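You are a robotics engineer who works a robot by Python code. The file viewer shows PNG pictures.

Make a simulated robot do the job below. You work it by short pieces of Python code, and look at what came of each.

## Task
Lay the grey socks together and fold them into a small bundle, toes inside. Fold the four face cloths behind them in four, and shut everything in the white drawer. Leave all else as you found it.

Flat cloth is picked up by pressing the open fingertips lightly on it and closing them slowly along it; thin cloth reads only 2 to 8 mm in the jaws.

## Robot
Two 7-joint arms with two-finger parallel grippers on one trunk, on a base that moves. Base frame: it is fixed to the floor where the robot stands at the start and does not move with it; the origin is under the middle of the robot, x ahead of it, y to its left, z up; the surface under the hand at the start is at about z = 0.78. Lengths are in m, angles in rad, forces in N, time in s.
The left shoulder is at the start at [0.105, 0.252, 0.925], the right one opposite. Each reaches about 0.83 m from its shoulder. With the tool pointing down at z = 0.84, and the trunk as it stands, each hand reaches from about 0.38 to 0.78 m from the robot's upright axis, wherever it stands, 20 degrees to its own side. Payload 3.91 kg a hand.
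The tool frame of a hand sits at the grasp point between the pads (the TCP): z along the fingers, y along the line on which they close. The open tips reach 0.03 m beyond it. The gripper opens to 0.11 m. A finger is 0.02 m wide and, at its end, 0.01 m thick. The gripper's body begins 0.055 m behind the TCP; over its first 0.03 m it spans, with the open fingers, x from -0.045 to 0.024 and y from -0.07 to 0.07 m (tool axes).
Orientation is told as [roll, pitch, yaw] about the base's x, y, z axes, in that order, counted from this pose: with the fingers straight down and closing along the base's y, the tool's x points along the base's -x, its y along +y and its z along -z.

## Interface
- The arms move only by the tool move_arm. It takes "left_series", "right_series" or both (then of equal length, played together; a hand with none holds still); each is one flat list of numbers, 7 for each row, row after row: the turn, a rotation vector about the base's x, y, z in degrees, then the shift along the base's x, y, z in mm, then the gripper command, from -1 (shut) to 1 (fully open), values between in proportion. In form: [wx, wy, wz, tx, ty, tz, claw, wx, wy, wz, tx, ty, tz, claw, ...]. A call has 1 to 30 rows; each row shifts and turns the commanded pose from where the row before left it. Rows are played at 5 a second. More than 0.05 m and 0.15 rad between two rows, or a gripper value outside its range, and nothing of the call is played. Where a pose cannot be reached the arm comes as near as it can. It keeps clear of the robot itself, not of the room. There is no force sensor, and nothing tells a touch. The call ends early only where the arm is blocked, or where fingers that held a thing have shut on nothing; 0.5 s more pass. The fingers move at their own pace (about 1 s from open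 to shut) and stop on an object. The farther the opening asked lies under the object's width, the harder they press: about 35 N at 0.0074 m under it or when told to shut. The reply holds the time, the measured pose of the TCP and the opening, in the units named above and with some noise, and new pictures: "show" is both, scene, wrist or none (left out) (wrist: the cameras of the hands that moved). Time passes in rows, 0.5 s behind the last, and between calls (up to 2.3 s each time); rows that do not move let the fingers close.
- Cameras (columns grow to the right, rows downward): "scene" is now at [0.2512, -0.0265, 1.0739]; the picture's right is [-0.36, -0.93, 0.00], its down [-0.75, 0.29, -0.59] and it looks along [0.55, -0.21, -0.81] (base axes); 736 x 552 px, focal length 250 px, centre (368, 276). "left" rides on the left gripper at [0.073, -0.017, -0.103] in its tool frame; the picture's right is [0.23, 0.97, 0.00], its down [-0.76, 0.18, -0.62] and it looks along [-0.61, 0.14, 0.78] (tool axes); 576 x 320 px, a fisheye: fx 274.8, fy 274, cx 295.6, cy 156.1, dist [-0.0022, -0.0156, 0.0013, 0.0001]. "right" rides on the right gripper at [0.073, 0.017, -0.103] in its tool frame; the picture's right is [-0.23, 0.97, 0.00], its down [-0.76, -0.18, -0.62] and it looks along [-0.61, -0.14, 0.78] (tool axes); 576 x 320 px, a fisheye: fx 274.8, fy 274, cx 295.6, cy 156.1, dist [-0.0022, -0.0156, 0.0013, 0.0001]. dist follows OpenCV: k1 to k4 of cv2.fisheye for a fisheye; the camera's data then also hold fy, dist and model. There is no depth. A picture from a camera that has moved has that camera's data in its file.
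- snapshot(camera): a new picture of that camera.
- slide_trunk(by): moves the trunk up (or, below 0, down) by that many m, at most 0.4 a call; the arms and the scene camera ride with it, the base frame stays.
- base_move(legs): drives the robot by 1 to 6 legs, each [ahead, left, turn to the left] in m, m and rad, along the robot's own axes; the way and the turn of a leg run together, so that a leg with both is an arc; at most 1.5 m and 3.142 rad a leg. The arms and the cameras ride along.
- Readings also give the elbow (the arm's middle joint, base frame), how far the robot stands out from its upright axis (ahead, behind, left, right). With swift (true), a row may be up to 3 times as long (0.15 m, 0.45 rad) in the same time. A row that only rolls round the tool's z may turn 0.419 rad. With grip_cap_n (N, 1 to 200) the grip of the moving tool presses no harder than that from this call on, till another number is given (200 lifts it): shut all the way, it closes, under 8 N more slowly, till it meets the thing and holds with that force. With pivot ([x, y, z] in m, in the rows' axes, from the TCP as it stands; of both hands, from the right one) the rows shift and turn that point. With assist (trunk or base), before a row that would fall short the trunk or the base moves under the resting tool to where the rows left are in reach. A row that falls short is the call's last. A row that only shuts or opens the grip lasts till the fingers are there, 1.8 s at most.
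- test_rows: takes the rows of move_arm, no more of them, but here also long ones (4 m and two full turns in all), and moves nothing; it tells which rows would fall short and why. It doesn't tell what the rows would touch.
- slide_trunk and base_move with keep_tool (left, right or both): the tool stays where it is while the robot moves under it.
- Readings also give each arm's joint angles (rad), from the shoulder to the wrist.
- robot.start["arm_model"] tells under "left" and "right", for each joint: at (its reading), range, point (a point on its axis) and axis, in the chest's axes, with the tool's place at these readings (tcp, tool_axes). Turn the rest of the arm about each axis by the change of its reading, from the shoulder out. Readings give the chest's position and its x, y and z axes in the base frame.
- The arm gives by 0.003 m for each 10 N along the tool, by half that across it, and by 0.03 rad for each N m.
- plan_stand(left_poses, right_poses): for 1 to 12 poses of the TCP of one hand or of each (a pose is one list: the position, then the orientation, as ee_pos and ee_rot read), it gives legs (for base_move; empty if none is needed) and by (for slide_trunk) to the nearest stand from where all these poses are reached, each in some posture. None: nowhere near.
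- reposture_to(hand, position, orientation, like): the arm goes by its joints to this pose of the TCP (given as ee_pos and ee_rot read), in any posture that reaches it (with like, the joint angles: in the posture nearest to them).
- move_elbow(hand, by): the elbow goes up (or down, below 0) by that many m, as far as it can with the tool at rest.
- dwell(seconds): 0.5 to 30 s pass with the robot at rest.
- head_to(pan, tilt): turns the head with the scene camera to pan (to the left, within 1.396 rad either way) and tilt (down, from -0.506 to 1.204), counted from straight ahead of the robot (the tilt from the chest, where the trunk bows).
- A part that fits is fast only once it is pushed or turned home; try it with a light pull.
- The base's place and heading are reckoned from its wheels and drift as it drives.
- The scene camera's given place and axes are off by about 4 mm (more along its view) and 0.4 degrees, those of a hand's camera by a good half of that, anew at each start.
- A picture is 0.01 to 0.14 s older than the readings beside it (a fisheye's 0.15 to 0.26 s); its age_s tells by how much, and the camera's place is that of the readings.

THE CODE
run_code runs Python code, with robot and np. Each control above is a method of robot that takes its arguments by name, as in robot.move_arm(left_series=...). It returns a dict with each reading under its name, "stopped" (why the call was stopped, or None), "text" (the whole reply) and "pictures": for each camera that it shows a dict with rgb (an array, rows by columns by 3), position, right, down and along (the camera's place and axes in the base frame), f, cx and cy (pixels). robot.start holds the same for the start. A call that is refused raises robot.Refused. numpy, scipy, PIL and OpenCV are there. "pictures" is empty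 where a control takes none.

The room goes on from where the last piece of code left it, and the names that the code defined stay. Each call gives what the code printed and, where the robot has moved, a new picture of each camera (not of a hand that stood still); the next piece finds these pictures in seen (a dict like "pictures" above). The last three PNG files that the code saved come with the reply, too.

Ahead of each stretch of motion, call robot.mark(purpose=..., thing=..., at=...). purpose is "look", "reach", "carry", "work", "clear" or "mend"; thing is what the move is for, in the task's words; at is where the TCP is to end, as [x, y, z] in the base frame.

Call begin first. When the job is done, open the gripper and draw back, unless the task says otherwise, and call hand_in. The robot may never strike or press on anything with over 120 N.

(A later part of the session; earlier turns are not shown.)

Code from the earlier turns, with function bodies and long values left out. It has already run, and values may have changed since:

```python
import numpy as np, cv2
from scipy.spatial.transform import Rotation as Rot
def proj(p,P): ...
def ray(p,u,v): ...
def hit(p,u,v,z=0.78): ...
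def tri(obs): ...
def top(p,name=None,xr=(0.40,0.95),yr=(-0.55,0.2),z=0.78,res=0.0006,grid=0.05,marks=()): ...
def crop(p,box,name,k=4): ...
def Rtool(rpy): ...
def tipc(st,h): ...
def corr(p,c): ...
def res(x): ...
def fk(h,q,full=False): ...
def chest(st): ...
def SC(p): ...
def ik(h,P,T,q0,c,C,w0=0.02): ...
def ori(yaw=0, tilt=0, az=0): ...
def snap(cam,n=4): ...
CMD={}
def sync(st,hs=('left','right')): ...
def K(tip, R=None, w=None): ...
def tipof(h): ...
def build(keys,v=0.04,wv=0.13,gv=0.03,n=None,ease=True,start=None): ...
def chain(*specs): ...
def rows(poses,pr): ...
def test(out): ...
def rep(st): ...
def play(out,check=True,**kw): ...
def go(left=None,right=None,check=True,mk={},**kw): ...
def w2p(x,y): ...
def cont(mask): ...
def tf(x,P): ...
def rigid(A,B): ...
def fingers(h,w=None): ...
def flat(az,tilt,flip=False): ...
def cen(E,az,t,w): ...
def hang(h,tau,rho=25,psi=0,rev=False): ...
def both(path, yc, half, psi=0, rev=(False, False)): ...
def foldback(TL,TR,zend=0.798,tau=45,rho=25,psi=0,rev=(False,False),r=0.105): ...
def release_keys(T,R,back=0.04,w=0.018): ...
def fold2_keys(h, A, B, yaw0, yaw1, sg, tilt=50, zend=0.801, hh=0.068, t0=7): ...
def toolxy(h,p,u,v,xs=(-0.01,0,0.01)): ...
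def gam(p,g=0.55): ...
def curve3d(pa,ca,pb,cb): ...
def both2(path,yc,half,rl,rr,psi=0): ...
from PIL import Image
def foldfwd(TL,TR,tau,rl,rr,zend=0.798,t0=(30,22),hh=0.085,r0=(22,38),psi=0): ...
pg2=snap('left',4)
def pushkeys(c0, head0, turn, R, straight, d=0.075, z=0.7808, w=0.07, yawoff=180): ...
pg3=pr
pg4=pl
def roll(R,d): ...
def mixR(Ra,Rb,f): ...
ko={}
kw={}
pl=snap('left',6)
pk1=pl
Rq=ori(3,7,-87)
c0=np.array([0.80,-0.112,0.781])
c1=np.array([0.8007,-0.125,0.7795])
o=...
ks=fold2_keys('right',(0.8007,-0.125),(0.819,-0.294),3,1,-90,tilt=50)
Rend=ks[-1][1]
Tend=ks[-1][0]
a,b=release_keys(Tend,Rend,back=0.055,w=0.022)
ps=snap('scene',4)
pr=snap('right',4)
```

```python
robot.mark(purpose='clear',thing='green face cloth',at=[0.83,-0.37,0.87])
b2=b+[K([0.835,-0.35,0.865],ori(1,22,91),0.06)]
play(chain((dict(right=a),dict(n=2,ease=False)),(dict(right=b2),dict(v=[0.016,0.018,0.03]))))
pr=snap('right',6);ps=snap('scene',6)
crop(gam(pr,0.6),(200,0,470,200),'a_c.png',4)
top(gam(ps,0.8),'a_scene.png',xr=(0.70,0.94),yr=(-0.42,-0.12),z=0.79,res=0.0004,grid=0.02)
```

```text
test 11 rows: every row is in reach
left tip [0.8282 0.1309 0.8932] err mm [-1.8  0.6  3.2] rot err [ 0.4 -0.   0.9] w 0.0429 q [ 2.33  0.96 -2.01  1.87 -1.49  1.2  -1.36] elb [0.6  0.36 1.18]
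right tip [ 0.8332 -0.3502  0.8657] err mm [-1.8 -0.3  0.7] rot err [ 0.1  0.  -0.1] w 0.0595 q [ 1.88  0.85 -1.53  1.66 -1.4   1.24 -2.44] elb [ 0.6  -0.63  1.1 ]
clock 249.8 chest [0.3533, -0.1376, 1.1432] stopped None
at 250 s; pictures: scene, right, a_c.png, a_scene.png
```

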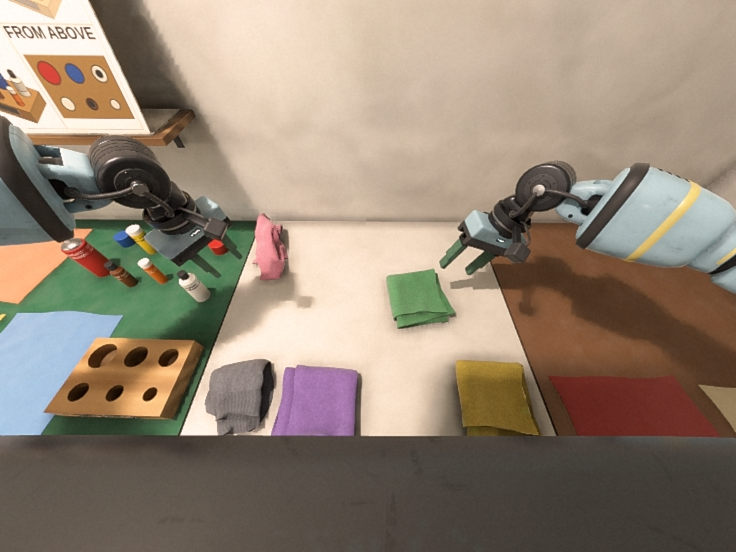

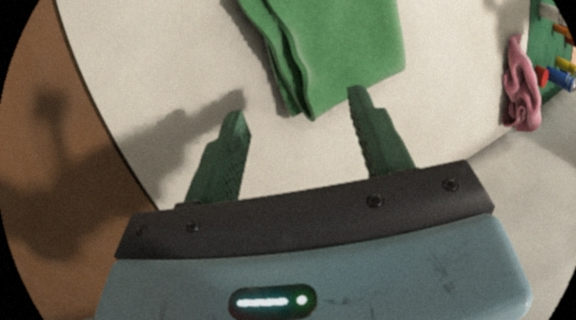

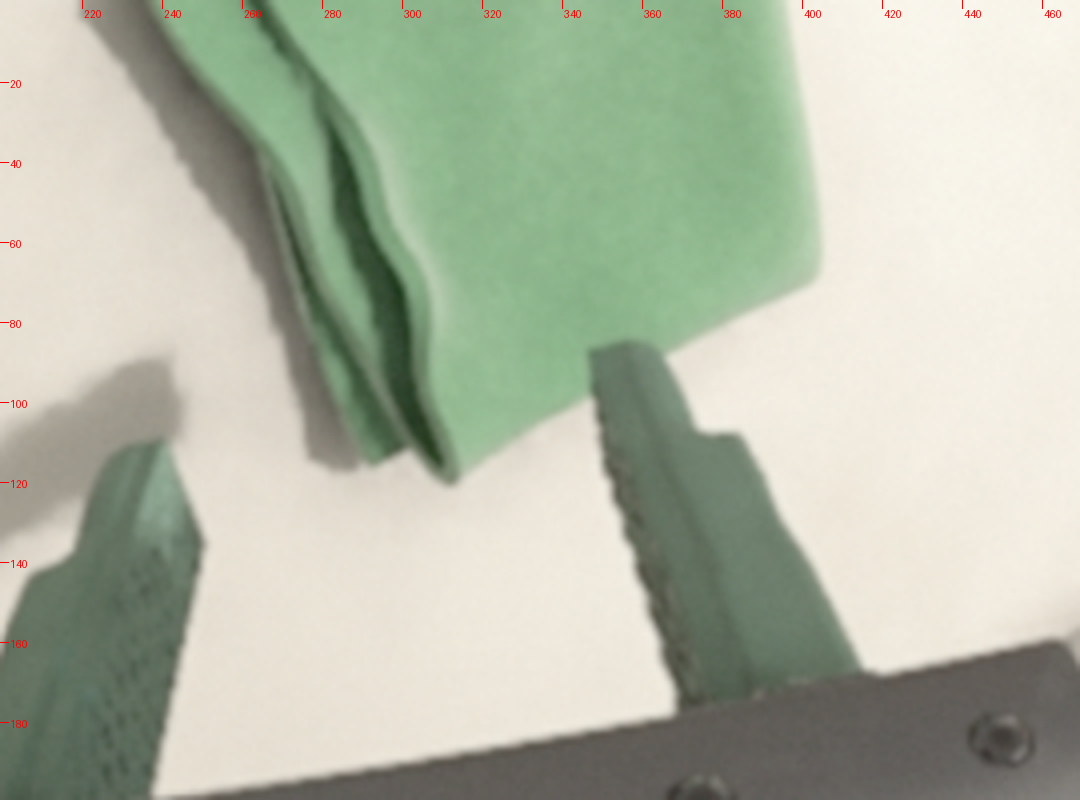

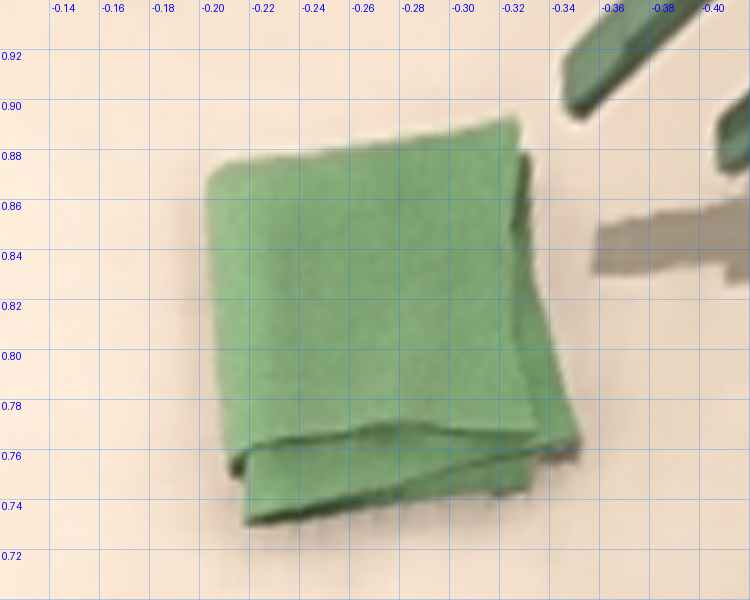

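```python
robot.mark(purpose='carry',thing='green face cloth',at=[0.672,-0.233,0.81])
zz=0.781
k0=[K([0.895,-0.30,0.85],ori(5,8,40),0.07),K([0.91,-0.281,0.815],ori(7,6,7),0.07),K([0.908,-0.28,zz],ori(7,6,7),0.07)]
kp=[K([0.86,-0.273,zz],ori(0,4,0),0.07),K([0.81,-0.251,zz],ori(-5,2,0),0.07),K([0.75,-0.237,zz],ori(-2),0.07),K([0.673,-0.233,zz],ori(0),0.07)]
kl=[K([0.872,0.122,0.85],ori(45,6,-45),0.044)]
o=chain((dict(right=k0),dict(v=[0.04,0.03,0.018])),(dict(right=kp,left=kl),dict(v=0.02)))
play(o)
ps=snap('scene',6);pl=snap('left',8);pk2=pl
top(gam(ps,0.8),'a_scene.png',xr=(0.5,0.8),yr=(-0.48,0.18),z=0.79,res=0.0006)
Image.fromarray(gam(pl,0.7)['rgb']).resize((1152,640),Image.LANCZOS).save('a_left.png')
```

```text
test 21 rows: every row is in reach
left tip [0.8702 0.1223 0.8528] err mm [-1.9  0.2  2.8] rot err [ 0.2 -0.1  0.9] w 0.0429 q [ 2.21  0.82 -2.    1.65 -1.48  1.16 -1.52] elb [0.63 0.33 1.16]
right tip [ 0.6713 -0.2337  0.7824] err mm [-1.8 -0.6  1.4] rot err [-0.2 -0.3 -0.2] w 0.0694 q [ 1.84  0.51 -1.79  2.11 -1.9   1.4  -1.51] elb [ 0.66 -0.54  1.06]
clock 254.4 chest [0.3538, -0.1377, 1.1425] stopped None
at 254 s; pictures: scene, right, left, a_scene.png, a_left.png
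```

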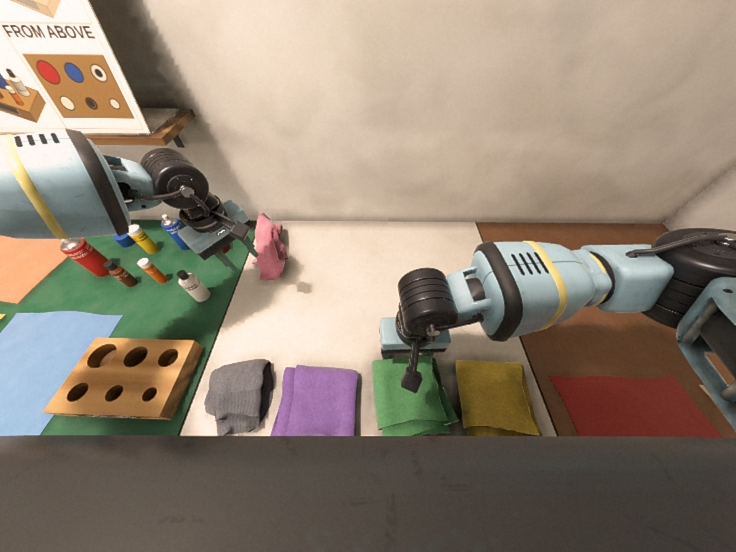

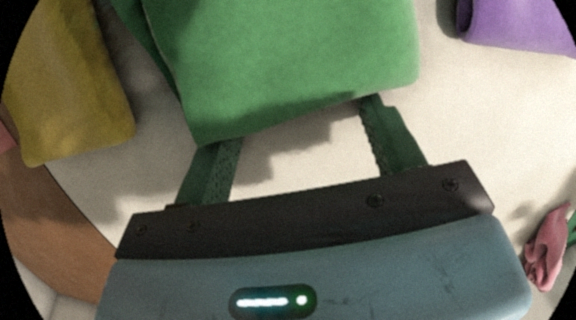

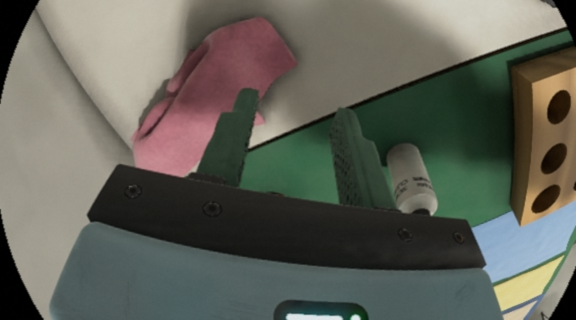

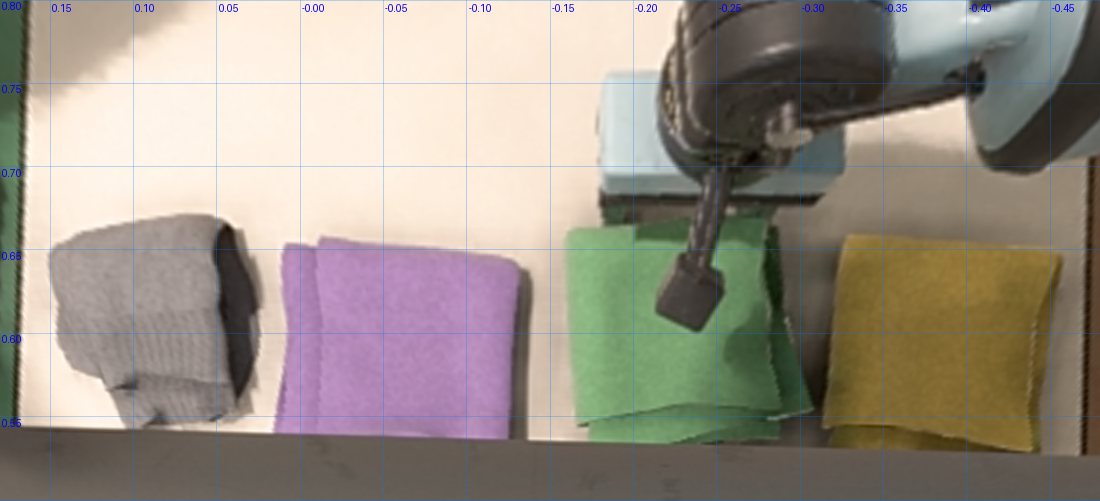

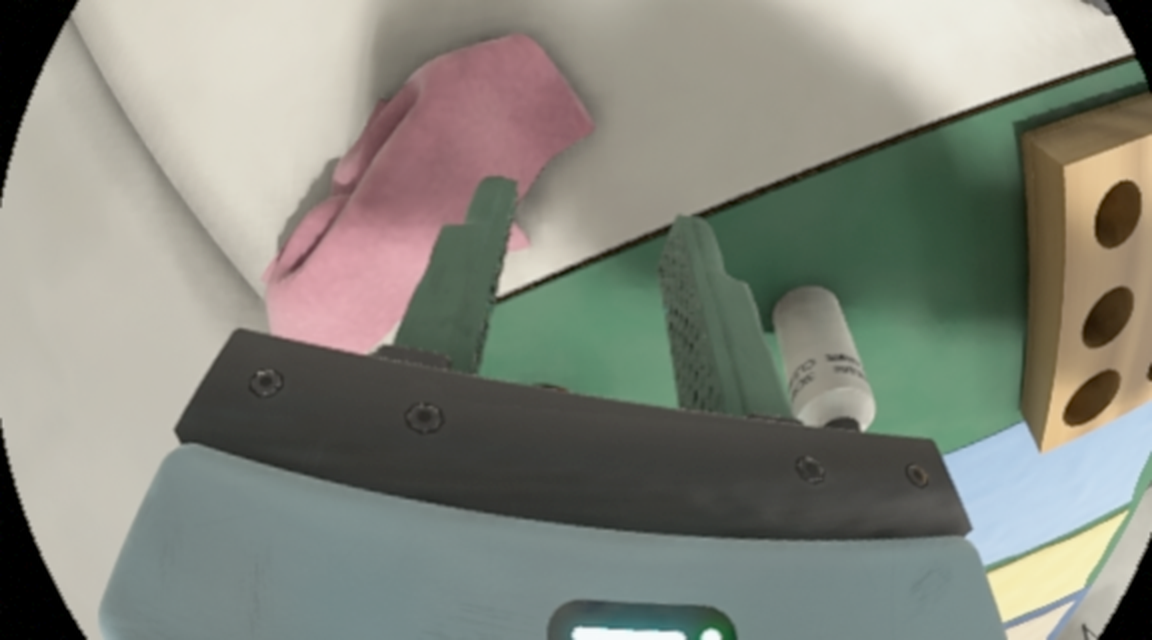

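```python
print('corner',tri([(pk2,296.5,63),(pk1,261.5,62),(pg4,130.5,134),(pg2,325,37)]))
print('near right',tri([(pk2,262,18),(pg2,293,8)]))
crop(gam(pk2,0.6),(190,0,320,130),'a_c.png',7)
crop(gam(pg4,0.7),(85,0,215,145),'a_d.png',7)
crop(gam(pg3,0.7),(355,60,450,175),'a_e.png',8)
print(pk2['position'],pk1['position'],pg4['position'],pg2['position'])
```

```text
corner (array([0.87343142, 0.11512083, 0.78148816]), [array([0.5, 1.7]), array([-0.4,  0.2]), array([1.2, 1.6]), array([-0.7, -0.1])])
near right (array([0.87569978, 0.06973919, 0.78459326]), [array([-0. ,  0.1]), array([-0., -0.])])
[0.8212 0.0668 0.9857] [0.7822 0.0755 1.0264] [0.819  0.0346 0.9678] [0.7755 0.1026 1.0651]
at 254 s; pictures: a_c.png, a_d.png, a_e.png
```

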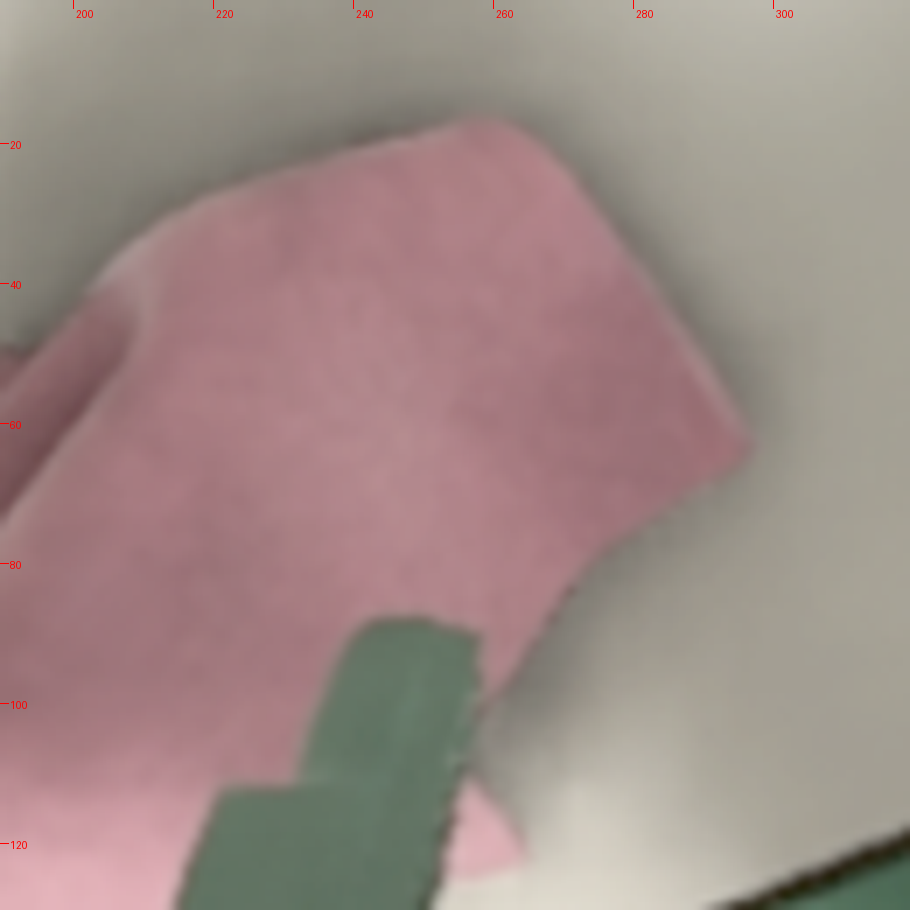

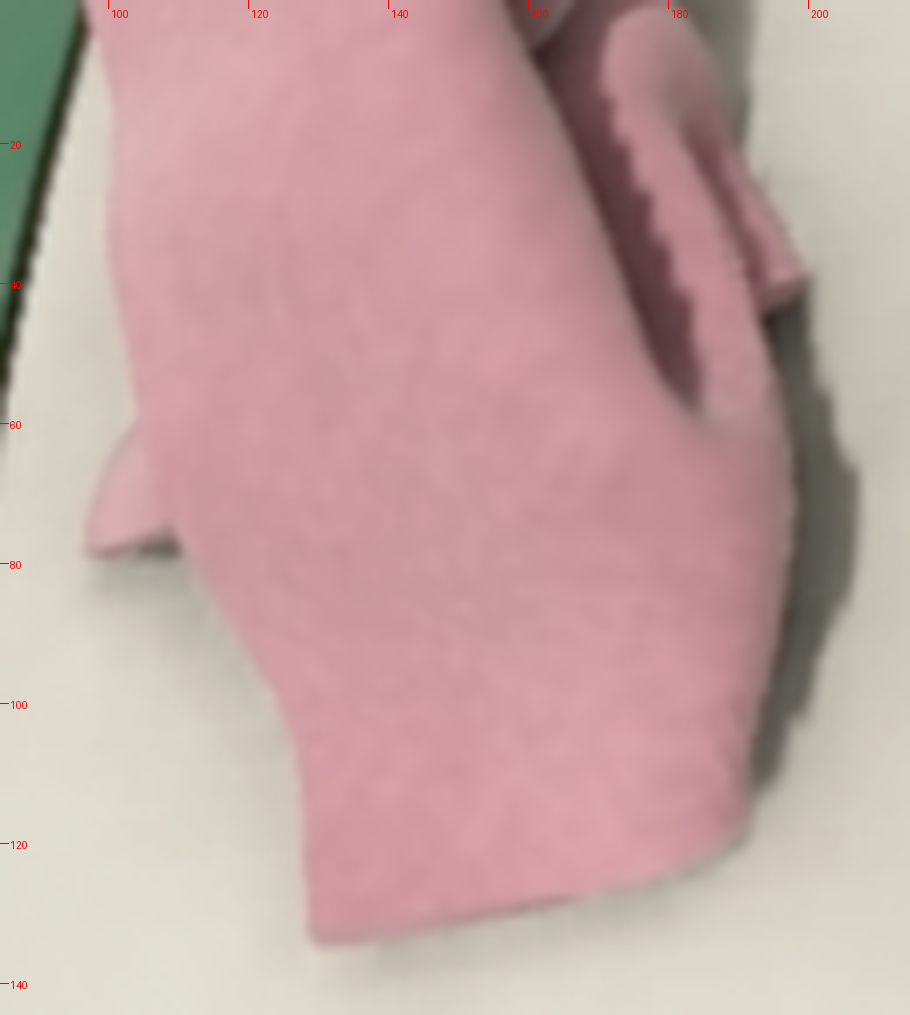

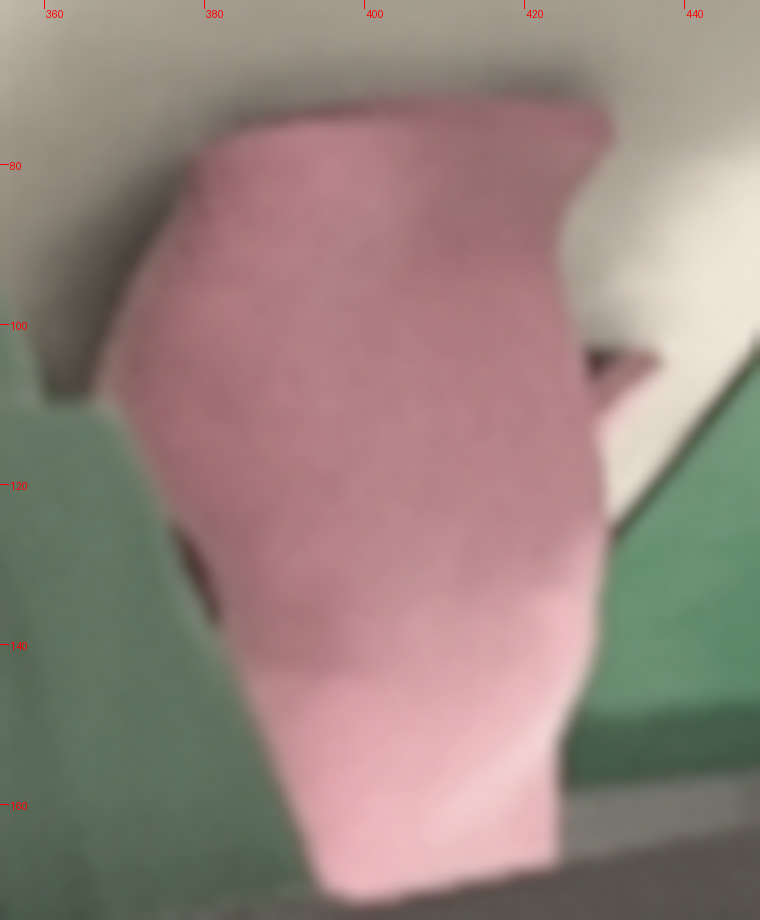

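```python
robot.mark(purpose='reach',thing='pink face cloth',at=[0.886,0.107,0.81])
Rc=ori(57,5,-33)
c0=np.array([0.8885,0.106,0.777])
kl=[K(c0+[-0.002,0.002,0.03],Rc,0.044),K(c0+[0,0,0.01],Rc,0.044),K(c0,Rc,0.044)]
kr=[K([0.70,-0.24,0.805],ori(0),0.06),K([0.75,-0.27,0.86],ori(-10),0.05),K([0.78,-0.29,0.885],ori(-15),0.044)]
go(left=kl,right=kr,v=[0.025,0.03,0.02])
pl=snap('left',6)
crop(gam(pl,0.6),(180,0,400,200),'a_c.png',5)
print(np.round(fingers('left'),4))
```

```text
test 8 rows: every row is in reach
left tip [0.8873 0.1071 0.7805] err mm [-1.2  1.   3.5] rot err [0.2 0.1 0.8] w 0.0429 q [ 2.06  0.7  -2.02  1.49 -1.54  1.06 -1.31] elb [0.66 0.3  1.13]
right tip [ 0.7784 -0.2901  0.8864] err mm [-1.6 -0.2  1.4] rot err [0.1 0.1 0.1] w 0.0454 q [ 2.02  0.62 -1.63  1.87 -1.61  1.51 -1.66] elb [ 0.65 -0.57  1.13]
clock 256.4 chest [0.3531, -0.1378, 1.1437] stopped None
[[0.9123 0.1025 0.7789]
 [0.9207 0.097  0.7798]
 [0.8756 0.1263 0.7751]
 [0.8672 0.1317 0.7742]
 [0.9014 0.0857 0.7789]
 [0.9098 0.0803 0.7798]
 [0.8647 0.1095 0.7751]
 [0.8563 0.115  0.7742]]
at 256 s; pictures: scene, right, left, a_c.png
```

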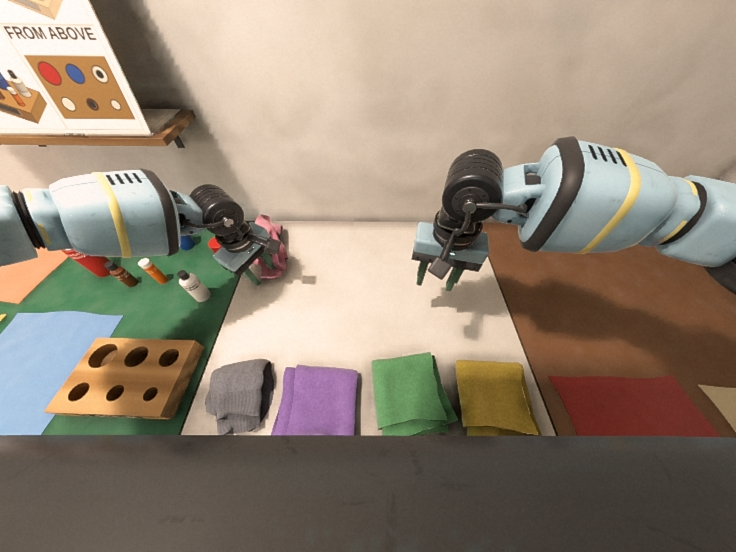

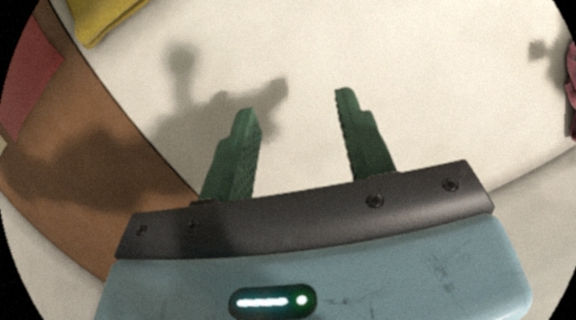

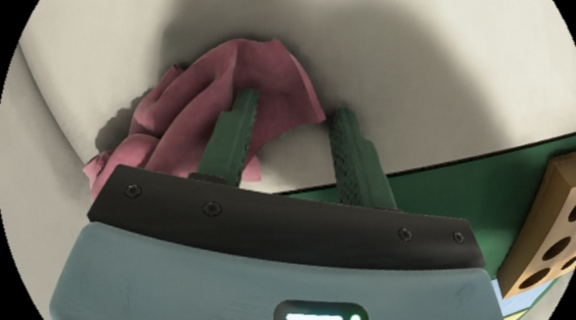

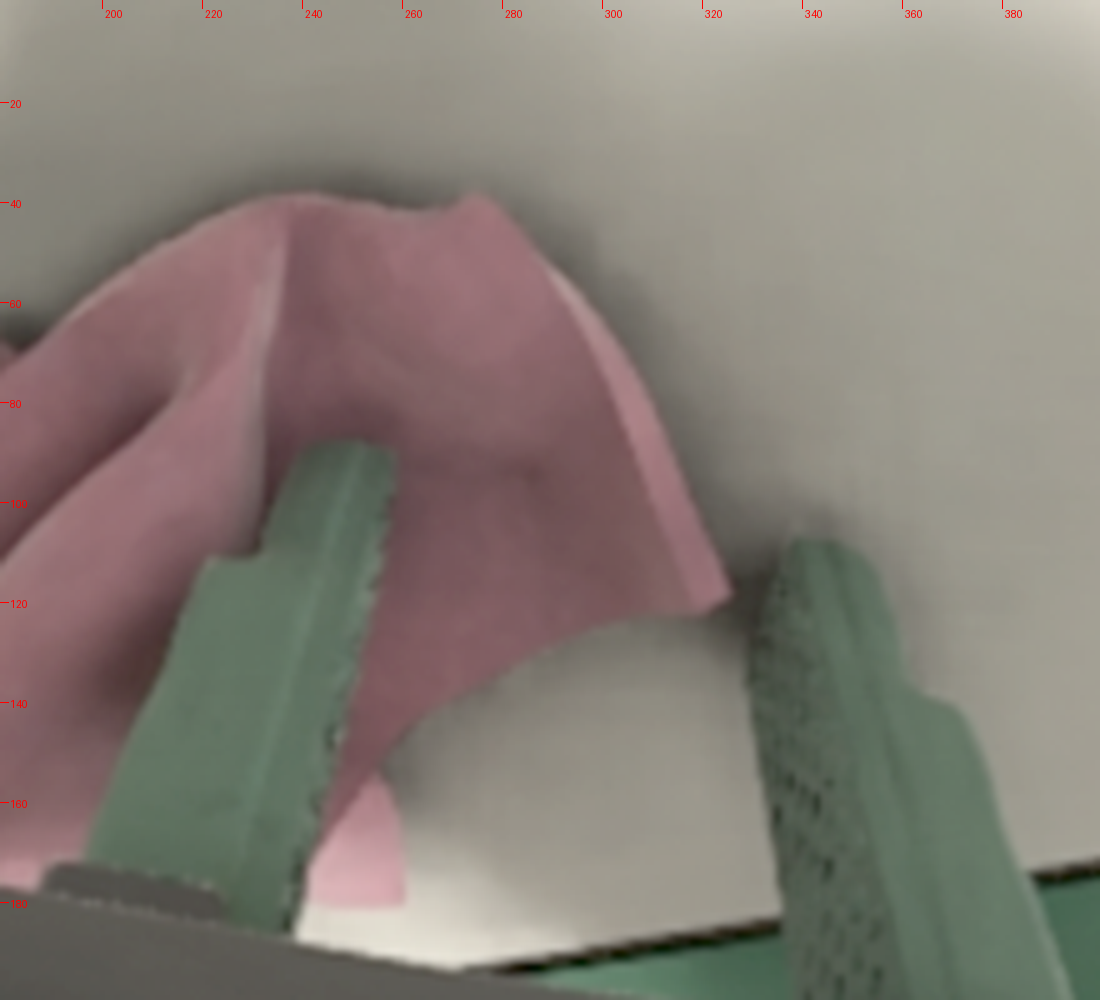

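```python
c1=c0+np.array([0.0067,-0.0044,-0.0005])
play(chain((dict(left=[K(c1,Rc,0.0)]),dict(n=6,ease=False))))
pl=snap('left',6)
crop(gam(pl,0.55),(180,0,400,200),'a_c.png',5)
toolxy('left',pl,299,120,xs=(0.01,))
```

```text
test 6 rows: every row is in reach
left tip [0.8929 0.103  0.7809] err mm [-2.4  1.2  4.4] rot err [ 0.3 -0.2  0.8] w 0.0029 q [ 2.06  0.68 -2.02  1.47 -1.54  1.06 -1.31] elb [0.66 0.29 1.13]
right tip [ 0.7779 -0.2896  0.8861] err mm [-2.1  0.3  1.1] rot err [0.1 0.1 0.2] w 0.0454 q [ 2.02  0.62 -1.63  1.88 -1.61  1.51 -1.66] elb [ 0.65 -0.57  1.13]
clock 257.9 chest [0.3528, -0.1378, 1.1437] stopped None
  tool x,y,depth in jaws mm [10.  -0.9 23.2] world [0.8866 0.095  0.8041]
at 259 s; pictures: scene, left, a_c.png
```

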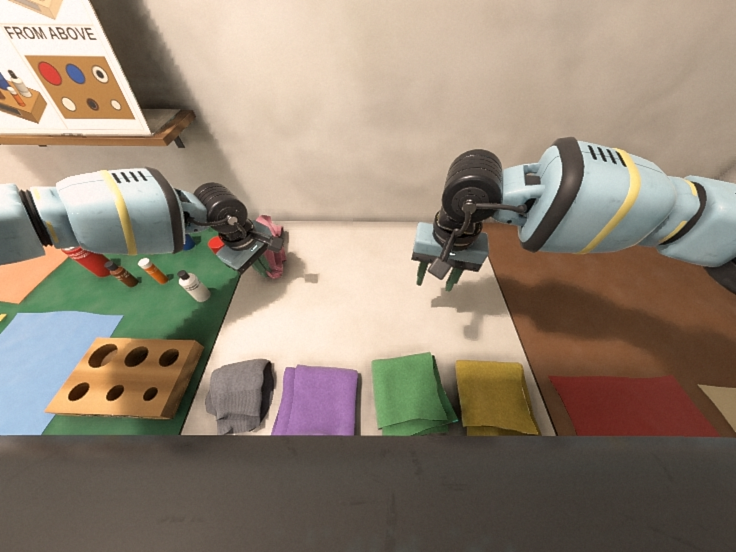

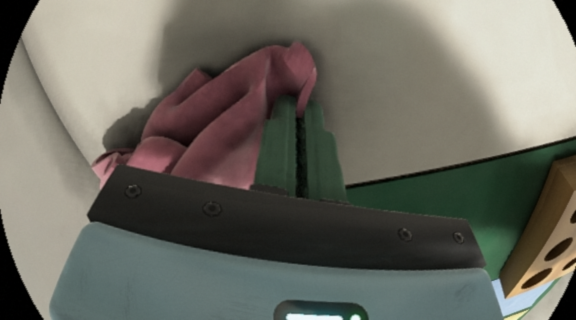

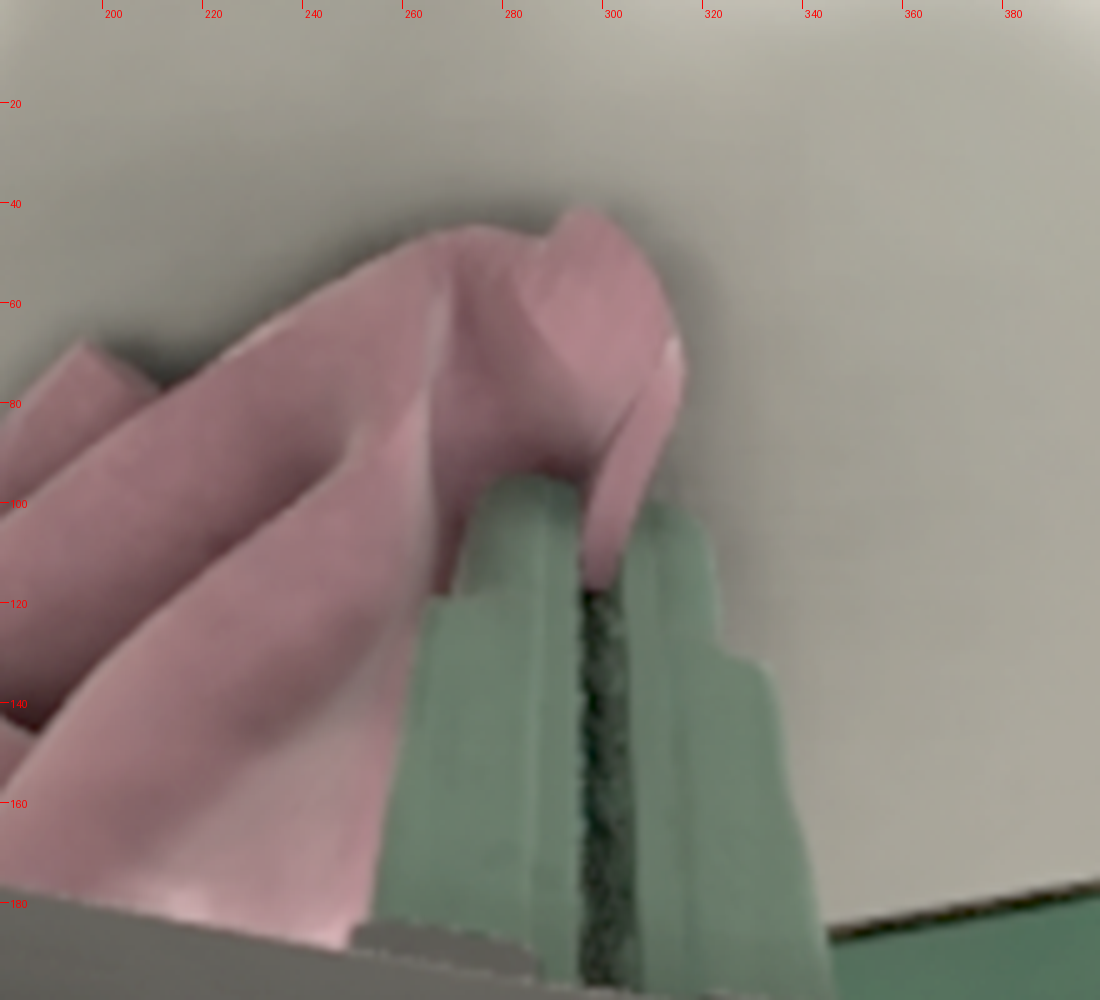

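```python
robot.mark(purpose='work',thing='pink face cloth',at=[0.83,-0.19,1.145])
RL=hang('left',40,25)
kl=[K([0.893,0.085,0.85],mixR(Rc,RL,0.15)),K([0.88,-0.03,1.0],mixR(Rc,RL,0.55)),K([0.845,-0.20,1.125],RL)]
kr=[K([0.785,-0.33,0.90],ori(-25,5,30),0.044),K([0.79,-0.39,0.91],ori(-40,12,60),0.044),K([0.79,-0.43,0.915],ori(-55,22,70),0.044)]
go(left=kl,right=kr,v=[0.03,0.036,0.036])
robot.dwell(seconds=0.5)
ps=snap('scene',4);pl=snap('left',4);pr=snap('right',4)
crop(gam(ps,0.7),(330,140,470,320),'a_c.png',6)
```

```text
test 15 rows: every row is in reach
left tip [ 0.8433 -0.1993  1.1277] err mm [-1.7  0.6  2.8] rot err [-0.4  0.4  0.7] w 0.0026 q [ 2.56  0.37 -1.7   1.87 -1.78  1.02 -0.  ] elb [0.66 0.2  1.29]
right tip [ 0.7892 -0.4304  0.9158] err mm [-0.8 -0.3  0.8] rot err [-0.   0.1  0. ] w 0.0454 q [ 1.96  1.17 -1.51  1.93 -1.42  1.23 -1.49] elb [ 0.51 -0.69  1.12]
clock 262.9 chest [0.3536, -0.1376, 1.1433] stopped None
at 268 s; pictures: scene, right, left, a_c.png
```

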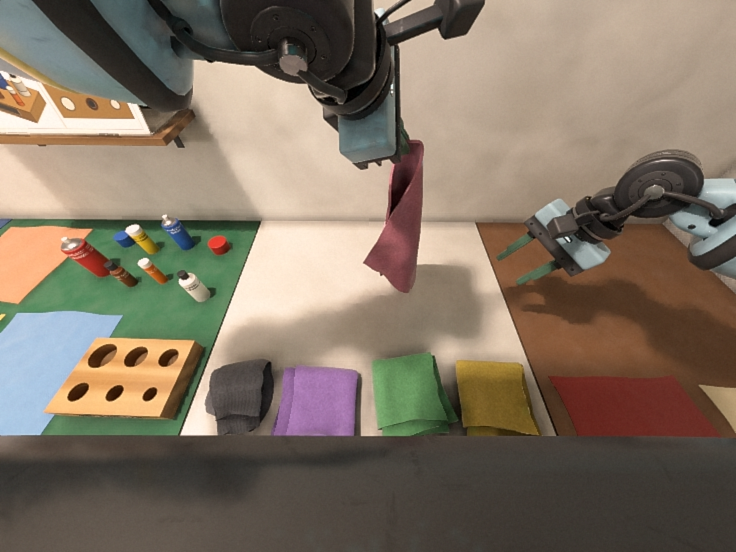

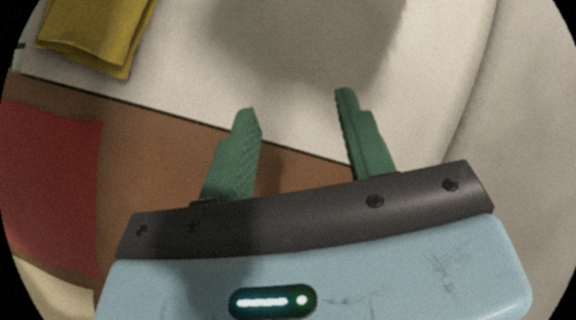

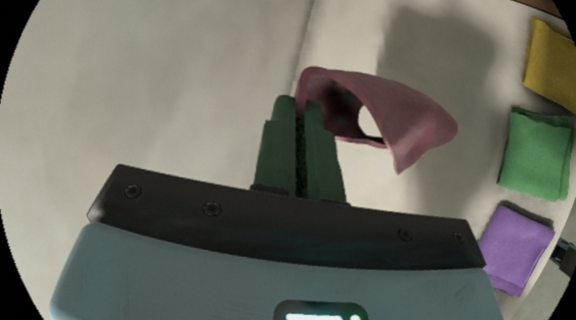

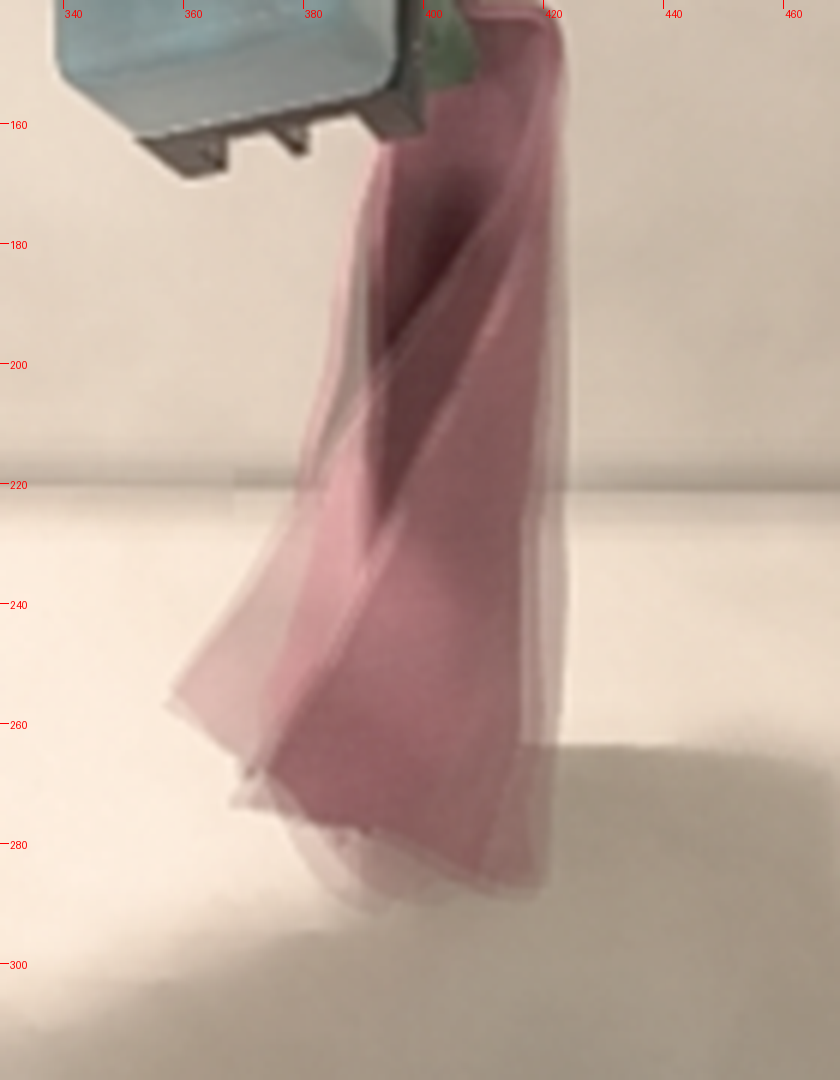

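```python
ims=[];im2=[];PP=[]
for i in range(3):
    a_=snap('scene',1);b_=snap('left',1);PP.append((a_,b_))
    ims.append(gam(a_,0.7)['rgb'][130:310,345:440]);im2.append(gam(b_,0.6)['rgb'][50:200,280:480])
Image.fromarray(np.hstack(ims)).resize((95*3*5,180*5),Image.LANCZOS).save('a_c.png')
Image.fromarray(np.hstack(im2)).resize((200*3*3,150*3),Image.LANCZOS).save('a_d.png')
crop(gam(b_,0.6),(280,50,480,200),'a_e.png',6)
```

```text
at 270 s; pictures: a_c.png, a_d.png, a_e.png
```

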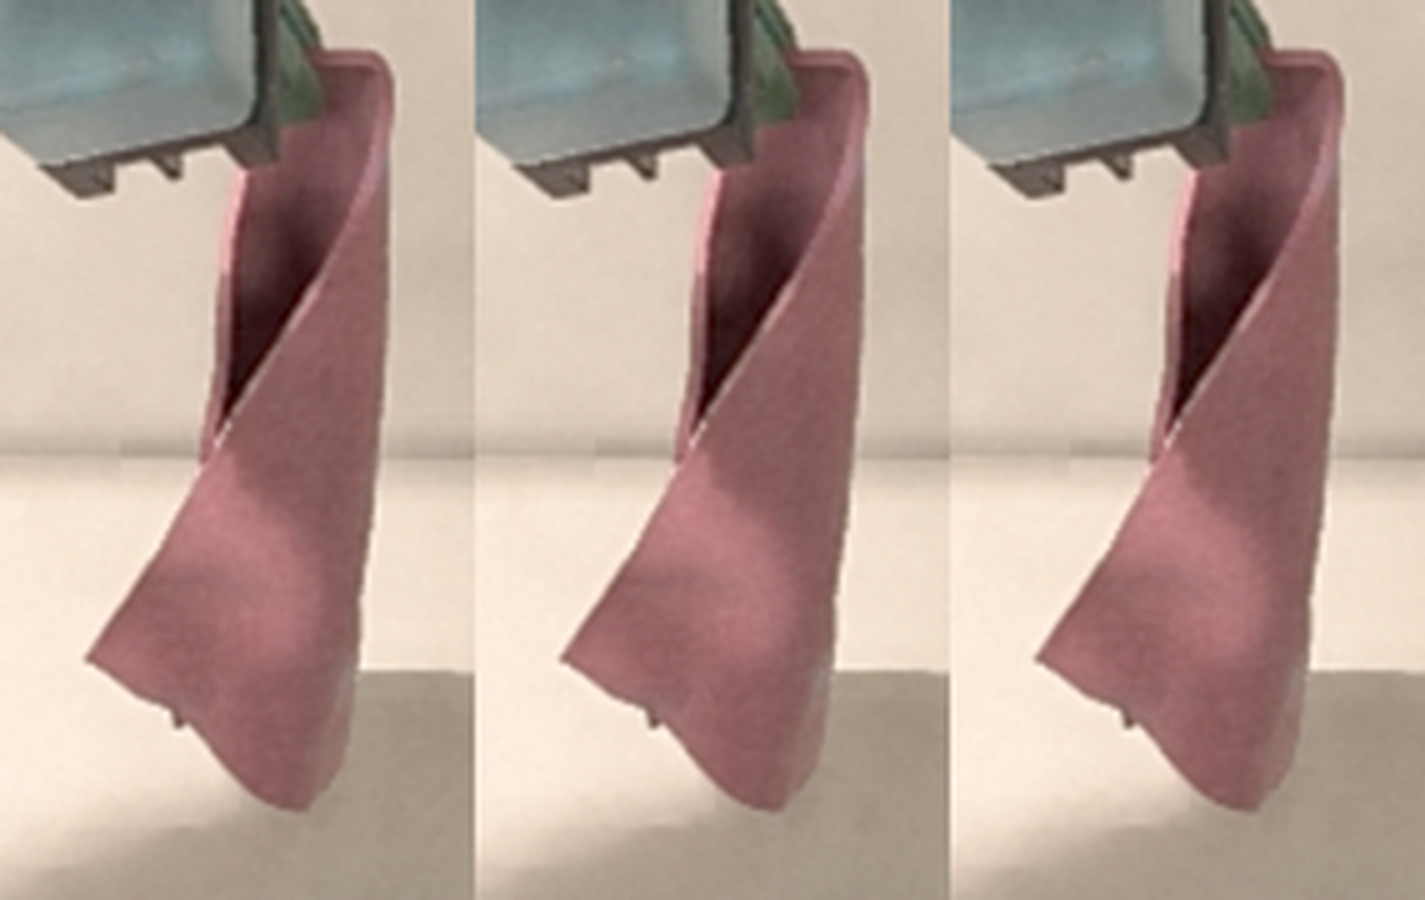

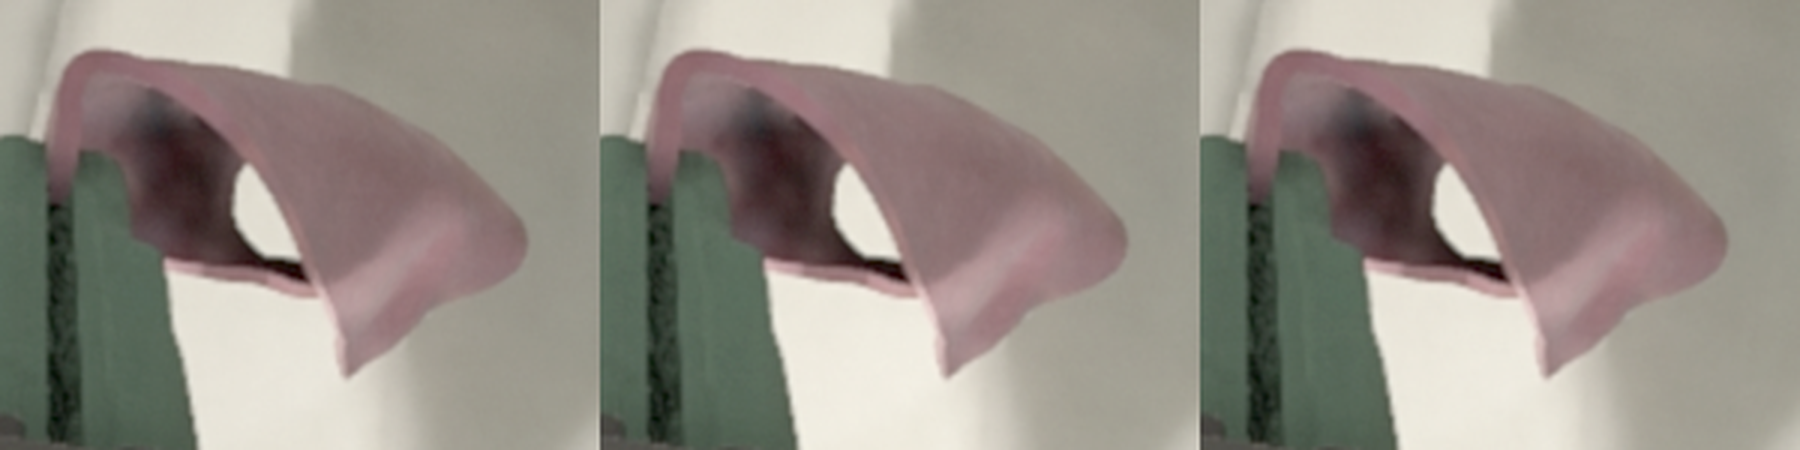

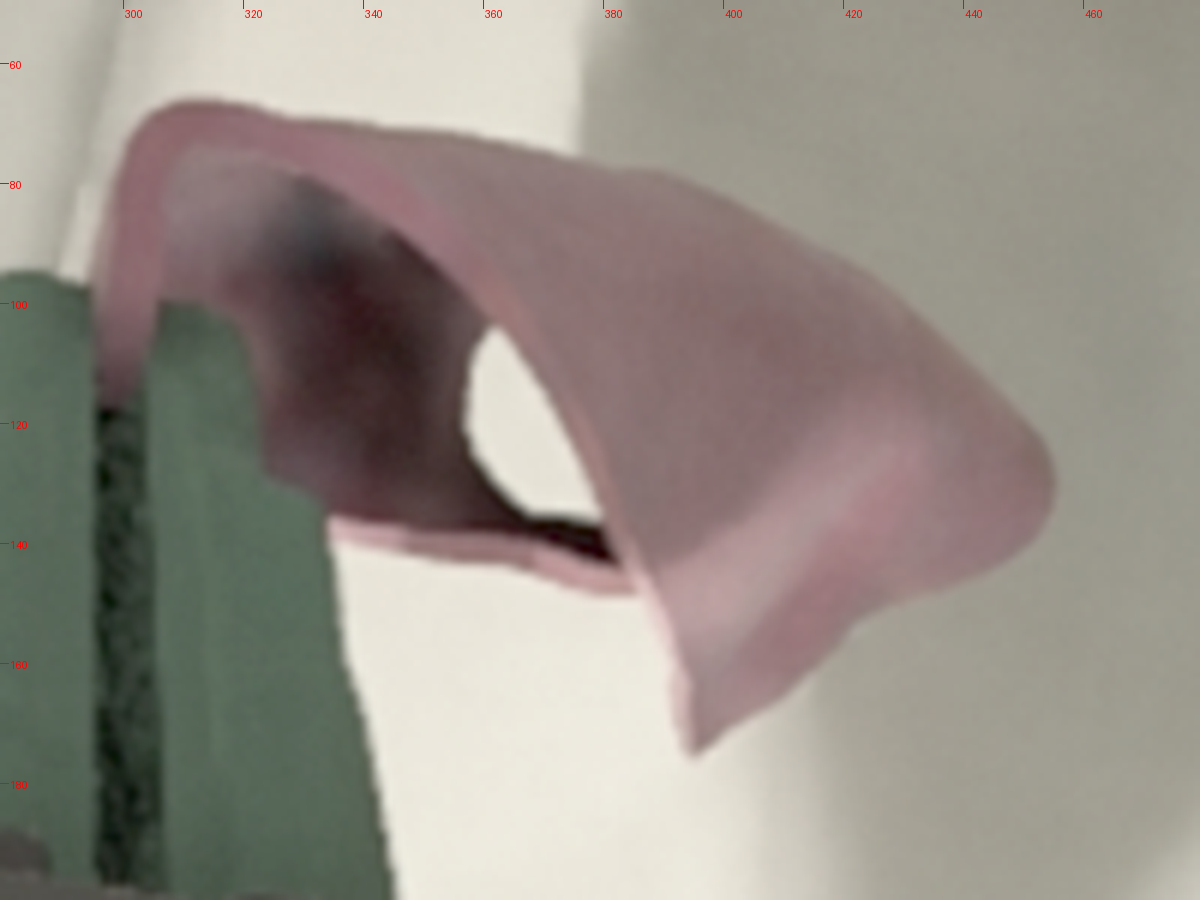

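```python
a_,b_=PP[-1]
C,e=tri([(a_,362,261.5),(b_,395,175)]);print('corner',C.round(4),e)
curve3d(a_,[(368,251),(375,240),(385,222),(395,205),(408,185)],b_,[(394,172),(391,160),(385,145),(378,125),(368,105),(355,88),(340,76),(320,70)])
print('lower hem')
curve3d(a_,[(370,267),(380,271),(390,282),(403,291)],b_,[(395,175),(410,165),(423,152),(440,146),(454,135)])
print('other hem')
curve3d(a_,[(391,170),(389,190),(387,215)],b_,[(335,137),(350,139),(368,141),(385,147)])
T=tipof('left')
for psi in (60,75,90):
    Rz=Rot.from_euler('z',psi,degrees=True).as_matrix()
    for tip,tl,az in (((0.92,-0.12,1.12),42,-10),((0.90,-0.15,1.12),42,-15)):
        RL2=ori(90+psi,tl,az);Cn=np.array(tip)+Rz@(C-T);azr=psi-90
        RR2=ori(azr+20-180,58,azr+20)
        print(psi,tip,'corner ~',Cn.round(3))
        test(build(dict(left=[K(tip,RL2)],right=[K(Cn-0.04*RR2[:,2],RR2)])))
```

```text
corner [ 0.8171 -0.143   0.9132] [array([-0.9, -0.3]), array([ 0.8, -1.2])]
[368. 251.] [ 0.82   -0.1566  0.9393] [392. 165.] 0.0
[375. 240.] [ 0.82   -0.1691  0.9682] [390. 156.] 0.1
[385. 222.] [ 0.8182 -0.1844  1.0115] [385. 144.] 0.2
[395. 205.] [ 0.8173 -0.198   1.0462] [379. 129.] 0.1
[408. 185.] [ 0.8222 -0.2146  1.0775] [366. 103.] 0.0
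lower hem
[370. 267.] [ 0.8028 -0.16    0.9123] [410. 165.] 0.1
[380. 271.] [ 0.7925 -0.1789  0.9123] [423. 152.] 0.0
[390. 282.] [ 0.7708 -0.1969  0.9058] [443. 143.] 0.1
[403. 291.] [ 0.7591 -0.216   0.8941] [454. 135.] 11.0
other hem
[391. 170.] [ 0.8281 -0.1887  1.0977] [337. 137.] 0.0
[389. 190.] [ 0.824  -0.1876  1.0683] [359. 140.] 0.0
[387. 215.] [ 0.8124 -0.1852  1.0313] [385. 147.] 1.9
60 (0.92, -0.12, 1.12) corner ~ [ 0.857 -0.116  0.908]
test 19 rows: every row is in reach
60 (0.9, -0.15, 1.12) corner ~ [ 0.837 -0.146  0.908]
test 19 rows: every row is in reach
75 (0.92, -0.12, 1.12) corner ~ [ 0.858 -0.132  0.908]
test 17 rows: every row is in reach
75 (0.9, -0.15, 1.12) corner ~ [ 0.838 -0.162  0.908]
test 17 rows: every row is in reach
90 (0.92, -0.12, 1.12) corner ~ [ 0.863 -0.148  0.908]
test 15 rows: every row is in reach
90 (0.9, -0.15, 1.12) corner ~ [ 0.843 -0.178  0.908]
test 15 rows: every row is in reach
at 270 s; pictures: scene
```

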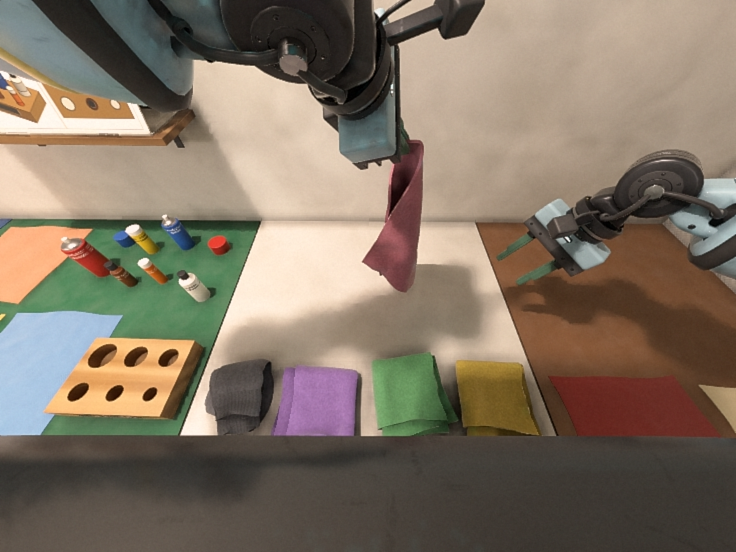

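```python
robot.mark(purpose='reach',thing='pink face cloth',at=[0.82,-0.27,0.95])
for tip,yaw,tl,az in (((0.945,-0.13,1.12),200,45,0),((0.93,-0.13,1.12),200,45,-5),((0.92,-0.13,1.12),195,45,-10)):
    RL2=ori(yaw,tl,az)
    kl=[K((np.array(tip)+tipof('left'))/2,mixR(CMD['left'][1],RL2,0.5)),K(tip,RL2)]
    kr=[K([0.81,-0.37,0.925],ori(-115,28,45),0.036),K([0.825,-0.285,0.93],ori(-170,38,10),0.032)]
    o=build(dict(left=kl,right=kr),wv=0.135)
    if test(o):
        print(tip);play(o,False);break
robot.dwell(seconds=1.0)
```

```text
test 16 rows: every row is in reach
(0.945, -0.13, 1.12)
left tip [ 0.9425 -0.1291  1.1229] err mm [-2.4  1.   3. ] rot err [-1.   0.3  0.7] w 0.0026 q [ 2.43  0.26 -1.63  1.56 -1.96  1.43  1.73] elb [0.69 0.16 1.26]
right tip [ 0.8233 -0.2848  0.9311] err mm [-1.7  0.   1.1] rot err [ 0.1 -0.1  0.4] w 0.0326 q [ 1.9   0.77 -1.51  2.23 -2.31  1.4   1.29] elb [ 0.62 -0.61  1.1 ]
clock 273.8 chest [0.3537, -0.1378, 1.1423] stopped None
at 275 s; pictures: scene, right, left
```

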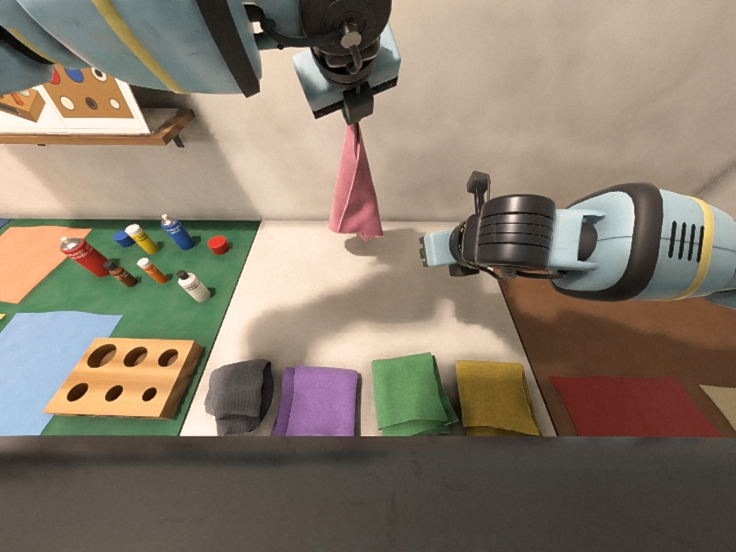

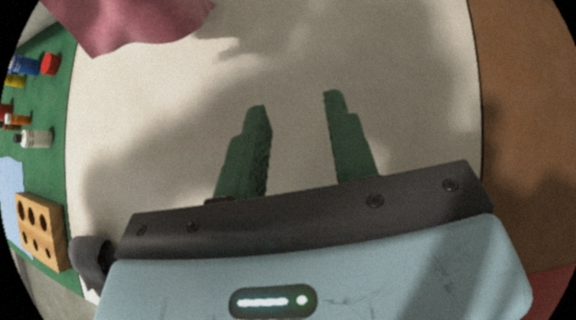

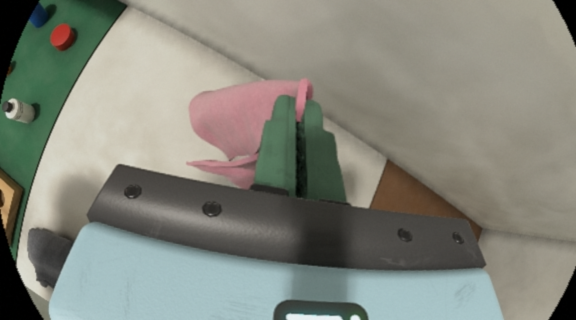

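```python
for i in range(4):
    a_=snap('scene',1);b_=snap('left',1);c_=snap('right',1)
a_=snap('scene',4);b_=snap('left',4);c_=snap('right',4)
crop(gam(a_,0.8),(315,110,400,255),'a_c.png',8)
crop(gam(b_,0.8),(170,65,340,200),'a_d.png',7)
crop(gam(c_,0.55),(30,0,240,90),'a_e.png',6)
print(b_['position'],c_['position'])
```

```text
[ 0.8934 -0.0872  1.2601] [ 0.8028 -0.3064  1.0801]
at 277 s; pictures: a_c.png, a_d.png, a_e.png
```

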